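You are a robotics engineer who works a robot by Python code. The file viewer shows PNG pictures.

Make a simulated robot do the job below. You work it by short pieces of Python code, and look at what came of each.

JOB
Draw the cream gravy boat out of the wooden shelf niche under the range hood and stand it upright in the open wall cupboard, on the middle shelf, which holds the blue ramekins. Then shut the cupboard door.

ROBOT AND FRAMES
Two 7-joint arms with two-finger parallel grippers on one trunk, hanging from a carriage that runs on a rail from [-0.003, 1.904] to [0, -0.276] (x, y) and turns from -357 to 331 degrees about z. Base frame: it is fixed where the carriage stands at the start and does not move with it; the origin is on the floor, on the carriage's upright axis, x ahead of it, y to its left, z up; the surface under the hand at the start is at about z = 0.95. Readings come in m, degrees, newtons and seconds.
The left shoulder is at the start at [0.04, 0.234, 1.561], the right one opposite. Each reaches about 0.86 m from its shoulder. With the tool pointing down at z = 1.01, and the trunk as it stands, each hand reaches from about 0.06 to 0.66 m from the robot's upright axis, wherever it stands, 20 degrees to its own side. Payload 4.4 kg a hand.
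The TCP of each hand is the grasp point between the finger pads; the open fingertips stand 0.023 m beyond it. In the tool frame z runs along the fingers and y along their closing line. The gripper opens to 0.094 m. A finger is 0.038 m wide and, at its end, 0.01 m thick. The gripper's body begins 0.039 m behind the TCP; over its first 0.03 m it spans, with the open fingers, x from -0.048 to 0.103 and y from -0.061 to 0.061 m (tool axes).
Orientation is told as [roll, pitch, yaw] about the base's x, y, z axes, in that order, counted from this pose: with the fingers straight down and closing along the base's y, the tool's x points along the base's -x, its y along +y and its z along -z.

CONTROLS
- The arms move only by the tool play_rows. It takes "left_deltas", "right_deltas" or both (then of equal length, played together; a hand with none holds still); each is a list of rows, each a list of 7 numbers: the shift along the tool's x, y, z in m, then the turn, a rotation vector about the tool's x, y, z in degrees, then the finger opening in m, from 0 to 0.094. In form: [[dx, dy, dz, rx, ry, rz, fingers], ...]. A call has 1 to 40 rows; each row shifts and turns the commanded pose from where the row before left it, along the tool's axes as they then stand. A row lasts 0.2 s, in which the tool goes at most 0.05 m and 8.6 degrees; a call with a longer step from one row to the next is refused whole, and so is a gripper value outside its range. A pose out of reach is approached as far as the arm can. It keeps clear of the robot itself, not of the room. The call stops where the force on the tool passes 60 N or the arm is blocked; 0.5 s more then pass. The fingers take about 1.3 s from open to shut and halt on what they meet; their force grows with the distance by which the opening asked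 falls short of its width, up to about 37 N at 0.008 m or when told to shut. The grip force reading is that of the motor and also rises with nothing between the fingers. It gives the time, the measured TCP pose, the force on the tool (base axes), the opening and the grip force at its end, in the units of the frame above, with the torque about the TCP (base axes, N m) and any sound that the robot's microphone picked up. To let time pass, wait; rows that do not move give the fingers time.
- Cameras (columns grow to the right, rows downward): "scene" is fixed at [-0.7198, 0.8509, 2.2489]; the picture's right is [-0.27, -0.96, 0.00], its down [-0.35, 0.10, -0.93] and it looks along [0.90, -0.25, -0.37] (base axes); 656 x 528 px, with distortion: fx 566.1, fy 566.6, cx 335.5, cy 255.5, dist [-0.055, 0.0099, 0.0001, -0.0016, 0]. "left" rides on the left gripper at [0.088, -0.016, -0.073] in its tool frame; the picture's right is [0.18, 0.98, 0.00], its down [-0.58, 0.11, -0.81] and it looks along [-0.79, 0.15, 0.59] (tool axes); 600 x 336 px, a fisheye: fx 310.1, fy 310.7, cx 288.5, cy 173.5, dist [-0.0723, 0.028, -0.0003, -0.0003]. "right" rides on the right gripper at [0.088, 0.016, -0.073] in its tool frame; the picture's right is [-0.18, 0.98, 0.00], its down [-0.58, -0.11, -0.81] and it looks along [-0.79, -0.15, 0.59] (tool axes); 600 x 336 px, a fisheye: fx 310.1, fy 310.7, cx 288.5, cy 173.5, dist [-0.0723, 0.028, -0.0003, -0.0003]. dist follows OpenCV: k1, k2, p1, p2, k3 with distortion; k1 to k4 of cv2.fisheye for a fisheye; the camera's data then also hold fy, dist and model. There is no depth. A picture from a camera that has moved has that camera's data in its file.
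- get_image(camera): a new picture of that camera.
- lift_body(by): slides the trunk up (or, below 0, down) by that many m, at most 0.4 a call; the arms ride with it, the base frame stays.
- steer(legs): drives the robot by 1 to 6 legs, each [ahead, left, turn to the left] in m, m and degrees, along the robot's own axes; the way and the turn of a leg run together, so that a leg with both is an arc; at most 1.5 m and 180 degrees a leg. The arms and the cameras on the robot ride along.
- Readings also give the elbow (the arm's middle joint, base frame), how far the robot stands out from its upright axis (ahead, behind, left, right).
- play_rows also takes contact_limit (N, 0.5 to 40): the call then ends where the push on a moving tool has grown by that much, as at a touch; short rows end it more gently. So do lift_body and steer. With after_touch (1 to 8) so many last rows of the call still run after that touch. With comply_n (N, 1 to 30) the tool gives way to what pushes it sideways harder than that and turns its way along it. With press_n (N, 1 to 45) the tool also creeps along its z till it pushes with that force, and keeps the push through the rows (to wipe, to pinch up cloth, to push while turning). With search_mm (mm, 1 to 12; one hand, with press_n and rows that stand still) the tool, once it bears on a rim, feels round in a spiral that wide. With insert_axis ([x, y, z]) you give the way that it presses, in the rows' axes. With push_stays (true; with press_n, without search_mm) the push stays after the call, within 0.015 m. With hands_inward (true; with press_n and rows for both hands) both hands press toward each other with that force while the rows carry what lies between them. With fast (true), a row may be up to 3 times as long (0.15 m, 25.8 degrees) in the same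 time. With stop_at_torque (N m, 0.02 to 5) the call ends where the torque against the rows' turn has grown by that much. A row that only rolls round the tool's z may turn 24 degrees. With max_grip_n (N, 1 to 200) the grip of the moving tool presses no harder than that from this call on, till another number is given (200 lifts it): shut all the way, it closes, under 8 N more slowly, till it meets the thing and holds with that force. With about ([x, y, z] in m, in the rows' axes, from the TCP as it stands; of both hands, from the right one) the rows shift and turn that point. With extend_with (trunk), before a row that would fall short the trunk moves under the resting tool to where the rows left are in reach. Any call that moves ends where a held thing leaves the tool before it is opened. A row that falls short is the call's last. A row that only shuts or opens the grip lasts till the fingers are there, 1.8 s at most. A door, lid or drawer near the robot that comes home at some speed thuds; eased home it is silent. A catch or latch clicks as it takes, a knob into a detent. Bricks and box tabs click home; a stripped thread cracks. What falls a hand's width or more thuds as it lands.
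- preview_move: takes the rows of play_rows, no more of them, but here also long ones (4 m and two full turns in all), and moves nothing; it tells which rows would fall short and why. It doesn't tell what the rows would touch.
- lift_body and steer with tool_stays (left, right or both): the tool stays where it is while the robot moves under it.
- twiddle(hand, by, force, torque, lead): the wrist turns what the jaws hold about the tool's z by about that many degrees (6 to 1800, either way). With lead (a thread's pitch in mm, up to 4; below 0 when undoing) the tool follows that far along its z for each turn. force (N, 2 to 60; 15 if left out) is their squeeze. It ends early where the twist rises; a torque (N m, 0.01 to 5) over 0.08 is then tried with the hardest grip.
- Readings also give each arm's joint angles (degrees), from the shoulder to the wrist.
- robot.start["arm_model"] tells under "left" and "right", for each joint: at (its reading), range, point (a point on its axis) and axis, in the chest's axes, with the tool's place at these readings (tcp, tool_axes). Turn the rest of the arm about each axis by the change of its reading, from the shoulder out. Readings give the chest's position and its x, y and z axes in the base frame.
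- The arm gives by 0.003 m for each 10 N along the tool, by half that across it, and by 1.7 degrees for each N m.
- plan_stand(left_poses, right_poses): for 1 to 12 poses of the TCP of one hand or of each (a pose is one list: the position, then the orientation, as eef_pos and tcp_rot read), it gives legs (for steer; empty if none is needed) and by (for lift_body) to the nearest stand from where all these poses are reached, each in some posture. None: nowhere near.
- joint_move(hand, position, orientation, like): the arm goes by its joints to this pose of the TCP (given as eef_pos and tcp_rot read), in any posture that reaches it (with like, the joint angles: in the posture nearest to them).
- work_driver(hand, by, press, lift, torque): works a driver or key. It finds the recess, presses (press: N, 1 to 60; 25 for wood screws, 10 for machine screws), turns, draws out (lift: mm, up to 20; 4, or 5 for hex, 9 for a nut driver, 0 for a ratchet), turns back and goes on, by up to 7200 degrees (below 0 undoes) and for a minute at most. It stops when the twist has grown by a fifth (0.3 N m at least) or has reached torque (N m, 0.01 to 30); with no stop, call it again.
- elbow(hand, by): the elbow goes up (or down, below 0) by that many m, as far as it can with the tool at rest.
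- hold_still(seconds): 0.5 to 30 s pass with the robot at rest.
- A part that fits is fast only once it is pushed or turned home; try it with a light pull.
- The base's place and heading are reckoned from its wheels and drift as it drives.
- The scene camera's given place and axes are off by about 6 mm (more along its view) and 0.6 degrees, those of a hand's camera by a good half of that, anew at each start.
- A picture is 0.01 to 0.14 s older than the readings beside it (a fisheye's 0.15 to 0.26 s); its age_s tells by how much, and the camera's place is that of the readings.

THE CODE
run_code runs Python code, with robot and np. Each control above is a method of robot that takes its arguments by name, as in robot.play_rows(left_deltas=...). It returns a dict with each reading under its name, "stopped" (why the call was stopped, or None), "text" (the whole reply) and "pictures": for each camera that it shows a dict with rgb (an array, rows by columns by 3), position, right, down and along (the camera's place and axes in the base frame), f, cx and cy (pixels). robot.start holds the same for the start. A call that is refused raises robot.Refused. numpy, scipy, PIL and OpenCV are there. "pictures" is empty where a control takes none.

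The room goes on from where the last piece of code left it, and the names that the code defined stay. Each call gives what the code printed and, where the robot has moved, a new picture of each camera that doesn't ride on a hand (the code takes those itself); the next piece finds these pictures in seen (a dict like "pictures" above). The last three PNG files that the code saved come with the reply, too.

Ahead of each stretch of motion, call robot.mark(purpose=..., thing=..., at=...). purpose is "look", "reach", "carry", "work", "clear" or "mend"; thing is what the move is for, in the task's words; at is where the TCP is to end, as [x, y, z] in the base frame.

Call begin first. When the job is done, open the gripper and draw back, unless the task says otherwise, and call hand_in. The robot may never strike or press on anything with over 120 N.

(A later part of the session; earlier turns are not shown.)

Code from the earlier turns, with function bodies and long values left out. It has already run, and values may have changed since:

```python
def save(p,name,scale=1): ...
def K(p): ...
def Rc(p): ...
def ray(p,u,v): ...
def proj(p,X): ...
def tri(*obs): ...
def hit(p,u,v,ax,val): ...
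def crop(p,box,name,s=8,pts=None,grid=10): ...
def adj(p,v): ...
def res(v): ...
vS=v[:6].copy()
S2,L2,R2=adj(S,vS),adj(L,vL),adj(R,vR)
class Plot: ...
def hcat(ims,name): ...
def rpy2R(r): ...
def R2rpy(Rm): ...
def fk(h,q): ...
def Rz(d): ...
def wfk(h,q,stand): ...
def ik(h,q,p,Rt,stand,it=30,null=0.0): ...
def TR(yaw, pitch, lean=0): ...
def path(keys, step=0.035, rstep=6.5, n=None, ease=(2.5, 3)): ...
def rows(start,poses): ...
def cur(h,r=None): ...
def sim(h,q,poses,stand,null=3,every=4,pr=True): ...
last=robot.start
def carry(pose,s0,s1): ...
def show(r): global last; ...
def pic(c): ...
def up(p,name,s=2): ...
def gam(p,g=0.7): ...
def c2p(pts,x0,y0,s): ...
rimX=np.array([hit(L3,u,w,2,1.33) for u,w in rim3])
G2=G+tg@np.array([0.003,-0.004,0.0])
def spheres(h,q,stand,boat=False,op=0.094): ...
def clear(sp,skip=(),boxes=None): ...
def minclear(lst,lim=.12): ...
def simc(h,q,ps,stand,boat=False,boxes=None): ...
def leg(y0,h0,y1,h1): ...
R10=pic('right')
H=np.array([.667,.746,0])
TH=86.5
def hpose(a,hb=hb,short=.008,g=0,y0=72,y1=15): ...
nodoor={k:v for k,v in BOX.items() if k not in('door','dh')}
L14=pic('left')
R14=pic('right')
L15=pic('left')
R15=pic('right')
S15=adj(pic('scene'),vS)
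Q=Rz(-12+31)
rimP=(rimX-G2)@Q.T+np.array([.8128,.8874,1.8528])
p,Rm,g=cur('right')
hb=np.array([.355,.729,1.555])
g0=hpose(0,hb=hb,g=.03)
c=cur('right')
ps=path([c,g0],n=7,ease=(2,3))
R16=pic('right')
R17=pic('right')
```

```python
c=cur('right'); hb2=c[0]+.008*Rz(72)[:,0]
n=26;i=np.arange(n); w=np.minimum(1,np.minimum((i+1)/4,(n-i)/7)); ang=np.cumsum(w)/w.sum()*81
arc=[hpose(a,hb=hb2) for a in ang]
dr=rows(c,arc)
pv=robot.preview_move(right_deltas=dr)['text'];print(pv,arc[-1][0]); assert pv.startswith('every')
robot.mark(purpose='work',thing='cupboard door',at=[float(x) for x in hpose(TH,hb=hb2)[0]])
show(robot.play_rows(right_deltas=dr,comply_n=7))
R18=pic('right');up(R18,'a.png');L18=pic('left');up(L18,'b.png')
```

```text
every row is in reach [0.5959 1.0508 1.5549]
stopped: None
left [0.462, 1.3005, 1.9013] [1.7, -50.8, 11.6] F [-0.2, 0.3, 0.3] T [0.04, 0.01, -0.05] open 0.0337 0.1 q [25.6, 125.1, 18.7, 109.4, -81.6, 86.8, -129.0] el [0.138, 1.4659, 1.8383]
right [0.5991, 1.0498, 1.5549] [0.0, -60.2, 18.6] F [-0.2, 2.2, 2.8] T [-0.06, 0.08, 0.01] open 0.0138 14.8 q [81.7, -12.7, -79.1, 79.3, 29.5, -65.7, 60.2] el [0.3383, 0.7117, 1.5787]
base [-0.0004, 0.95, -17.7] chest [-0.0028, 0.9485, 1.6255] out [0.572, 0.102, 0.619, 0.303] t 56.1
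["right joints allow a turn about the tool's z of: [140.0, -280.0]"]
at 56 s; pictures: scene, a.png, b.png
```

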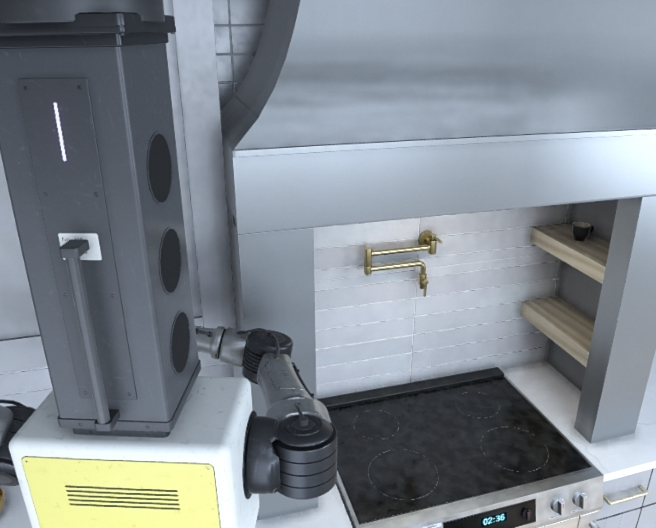

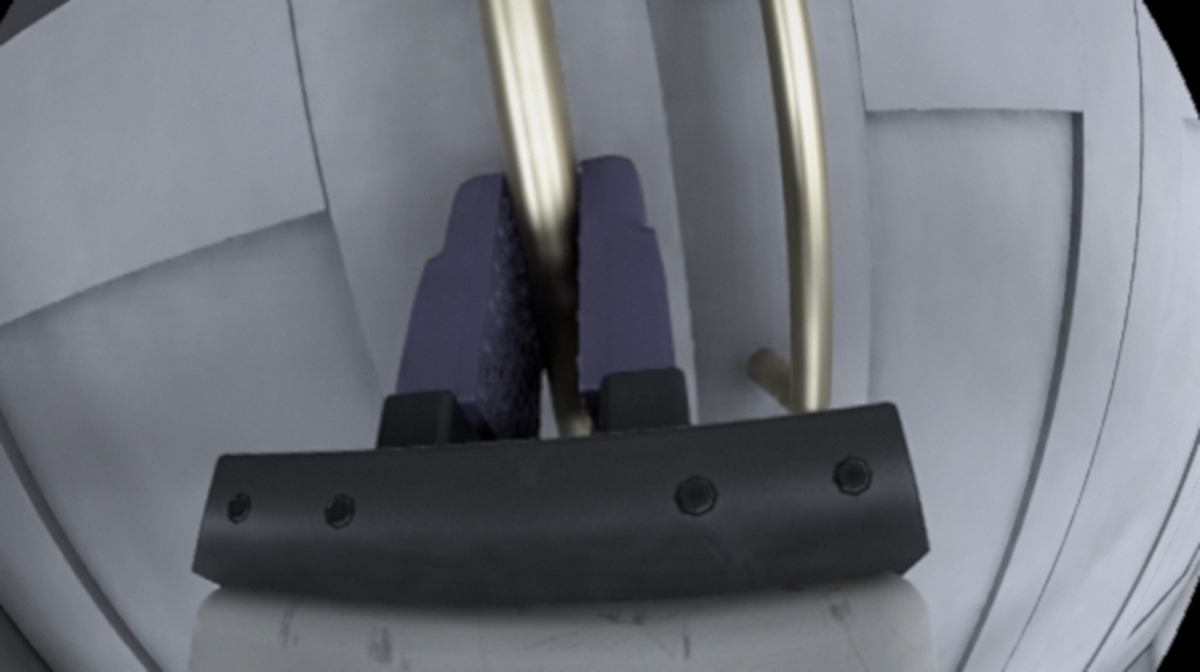

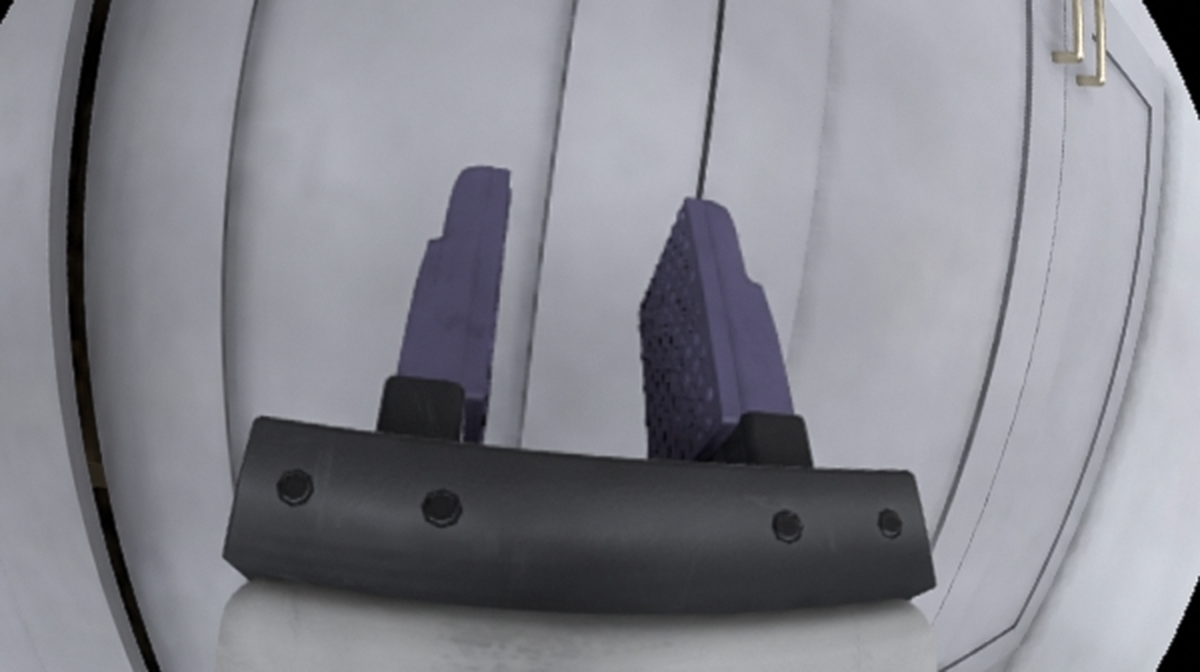

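```python
c=cur('right'); b=c[0]+.008*Rz(18.6)[:,0]
fin=[]
for a in np.arange(1,11)*0.72:
    yaw=18.6-a
    fin.append((Rz(-a)@(b-H)+H-.008*Rz(yaw)[:,0],TR(yaw,60),0))
robot.mark(purpose='work',thing='cupboard door',at=[.626,1.056,1.555])
show(robot.play_rows(right_deltas=rows(c,fin),contact_limit=8))
R19=pic('right');up(R19,'a.png');L19=pic('left');up(L19,'b.png')
```

```text
stopped: stopped in row 10 (right hand): the force on the tool changed by as much as was asked; the commanded pose now lies on the row's line, as far along as the tool got
left [0.462, 1.3004, 1.9013] [1.6, -50.8, 11.6] F [0.5, -1.6, 0.0] T [0.01, -0.01, 0.05] open 0.0337 0.0 q [25.6, 125.1, 18.7, 109.4, -81.6, 86.8, -129.0] el [0.138, 1.4659, 1.8383]
right [0.6266, 1.0561, 1.5546] [0.0, -60.0, 12.4] F [0.3, 1.2, 3.7] T [0.0, 0.02, 0.05] open 0.0138 14.8 q [82.2, -17.5, -78.6, 69.6, 27.4, -66.2, 61.5] el [0.3339, 0.7404, 1.5869]
base [-0.0004, 0.9501, -17.7] chest [-0.0028, 0.9484, 1.6255] out [0.597, 0.102, 0.619, 0.306] t 58.5
["right joints allow a turn about the tool's z of: [130.0, -260.0]", 'heard: click', "stopped in row 10 (right hand): the force on the tool changed by as much as was asked; the commanded pose now lies on the row's line, as far along as the tool got"]
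at 58 s; pictures: scene, a.png, b.png
```

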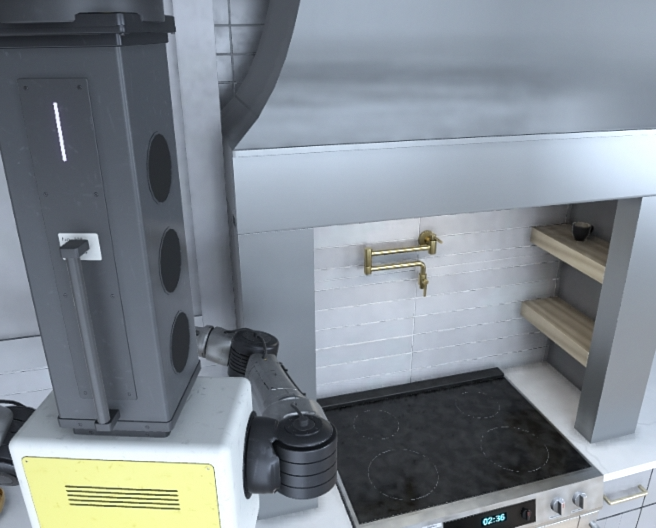

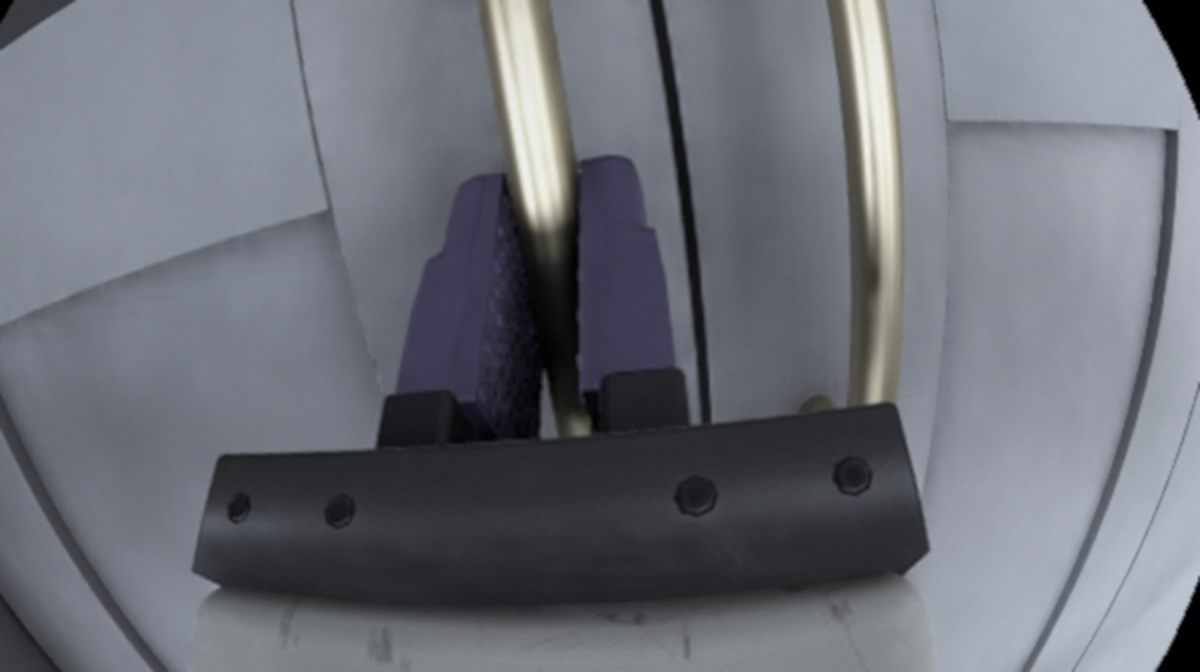

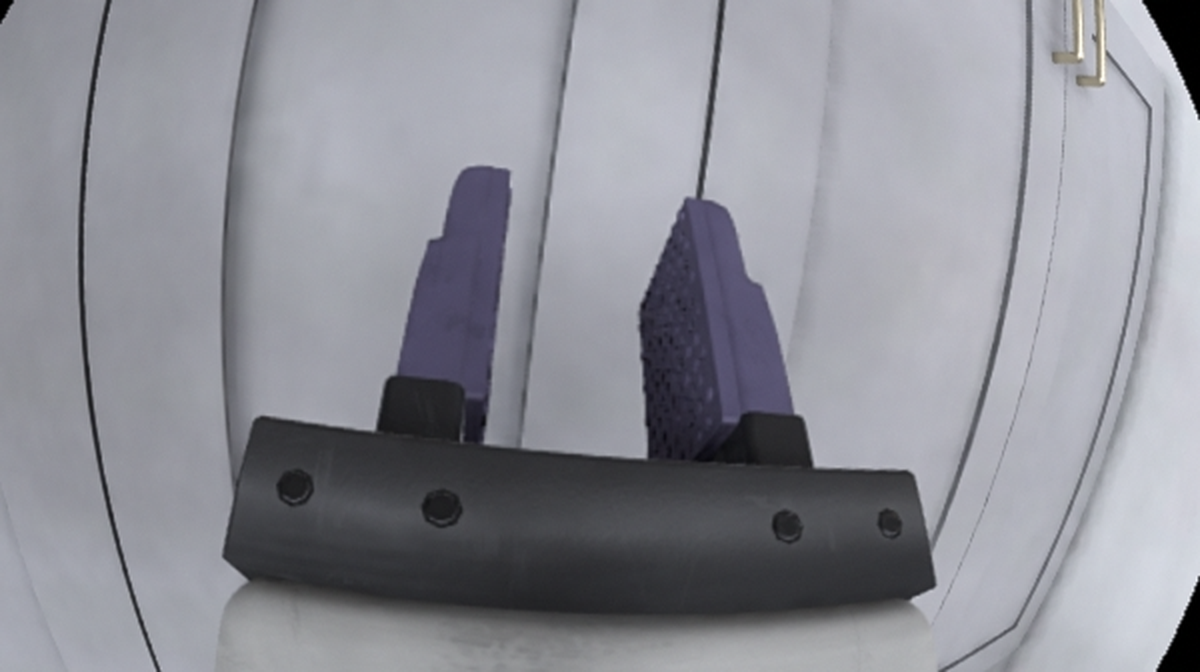

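```python
c=cur('right'); c=(c[0],c[1],.036); d=Rz(12.4)[:,0]
ps=path([c,(c[0]-.04*d,c[1],.036),(c[0]-.15*d,c[1],.094)],step=.025)
print(simc('right',last['right_joint angles'],ps,(.9484,-17.7,1.6255),boxes=nodoor))
robot.mark(purpose='clear',thing='cupboard door',at=[float(x) for x in ps[-1][0]])
show(robot.play_rows(right_deltas=[[0,0,0,0,0,0,.036]]+rows(c,ps)))
R20=pic('right');up(R20,'a.png');L20=pic('left');up(L20,'b.png')
```

```text
(array([ 79.7374,  -6.8782, -80.4173, 106.7187,  24.1251, -89.6957,  74.55  ]), {'lpost': (0.082, 'elbow', 0), 'lwall': (0.082, 'elbow', 0), 'ldoor': (0.027, 'fing', 0), 'lh': (0.028, 'fing', 0), 'cupb': (0.083, 'fing', 0)})
stopped: None
left [0.4619, 1.3003, 1.9011] [1.6, -50.8, 11.6] F [1.4, 0.0, -0.3] T [0.01, 0.0, -0.03] open 0.0337 0.1 q [25.6, 125.1, 18.7, 109.3, -81.6, 86.8, -129.1] el [0.138, 1.4659, 1.8383]
right [0.4801, 1.0225, 1.5536] [0.0, -59.9, 12.1] F [0.6, 0.2, -0.1] T [0.0, 0.01, 0.01] open 0.0938 0.1 q [79.3, -7.2, -80.1, 106.5, 23.9, -89.8, 74.0] el [0.3332, 0.6735, 1.5605]
base [-0.0004, 0.95, -17.7] chest [-0.003, 0.9483, 1.625] out [0.488, 0.102, 0.618, 0.298] t 61.1
["right joints allow a turn about the tool's z of: [110.0, -190.0]"]
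at 61 s; pictures: scene, a.png, b.png
```

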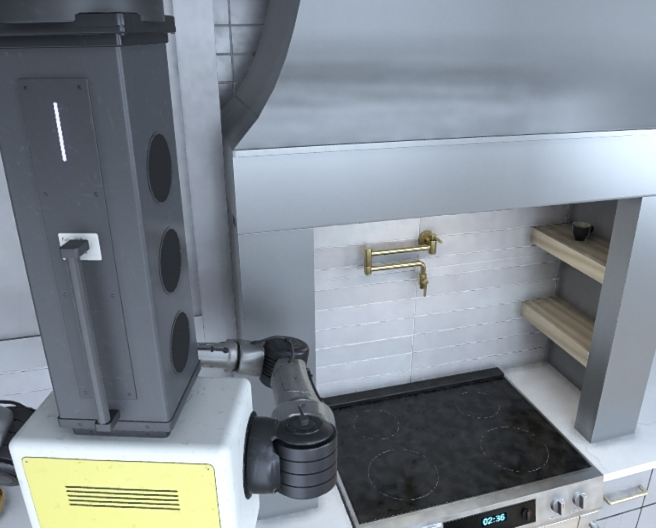

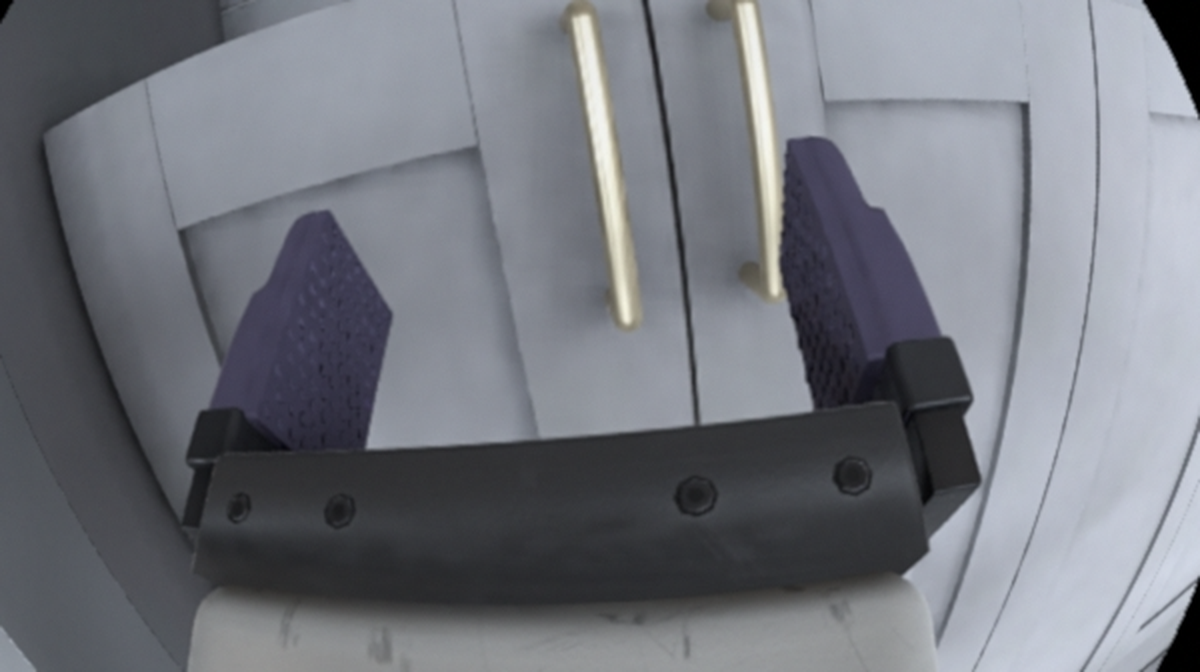

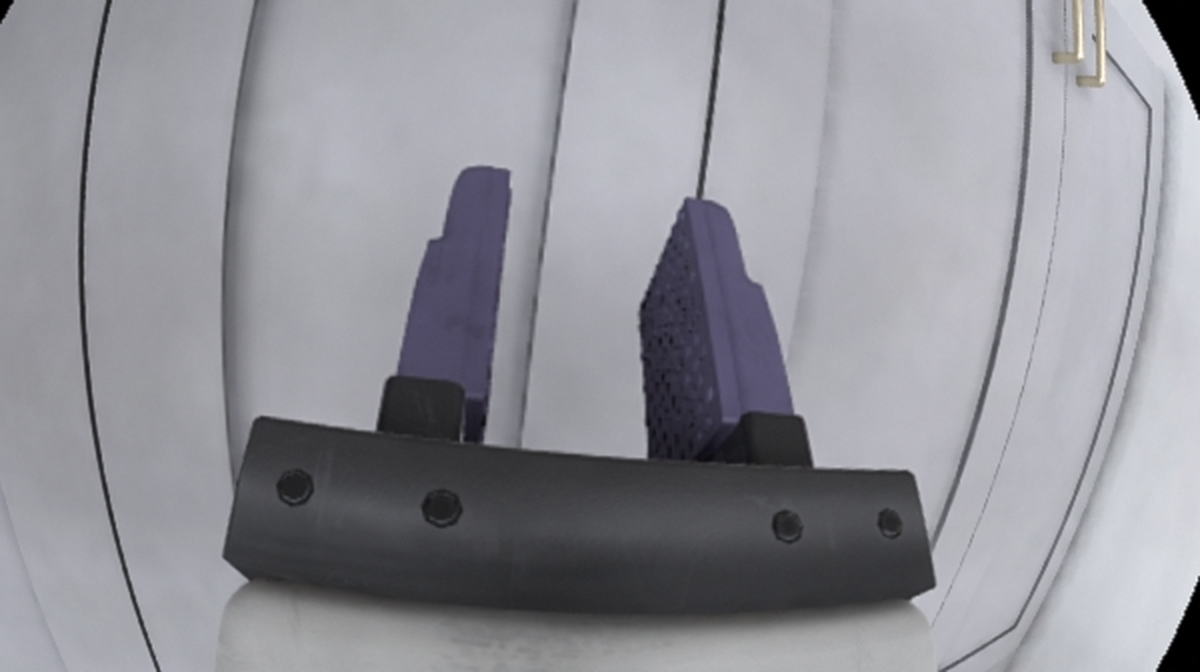

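Request:
hand_in()

```text
Handed in.
```

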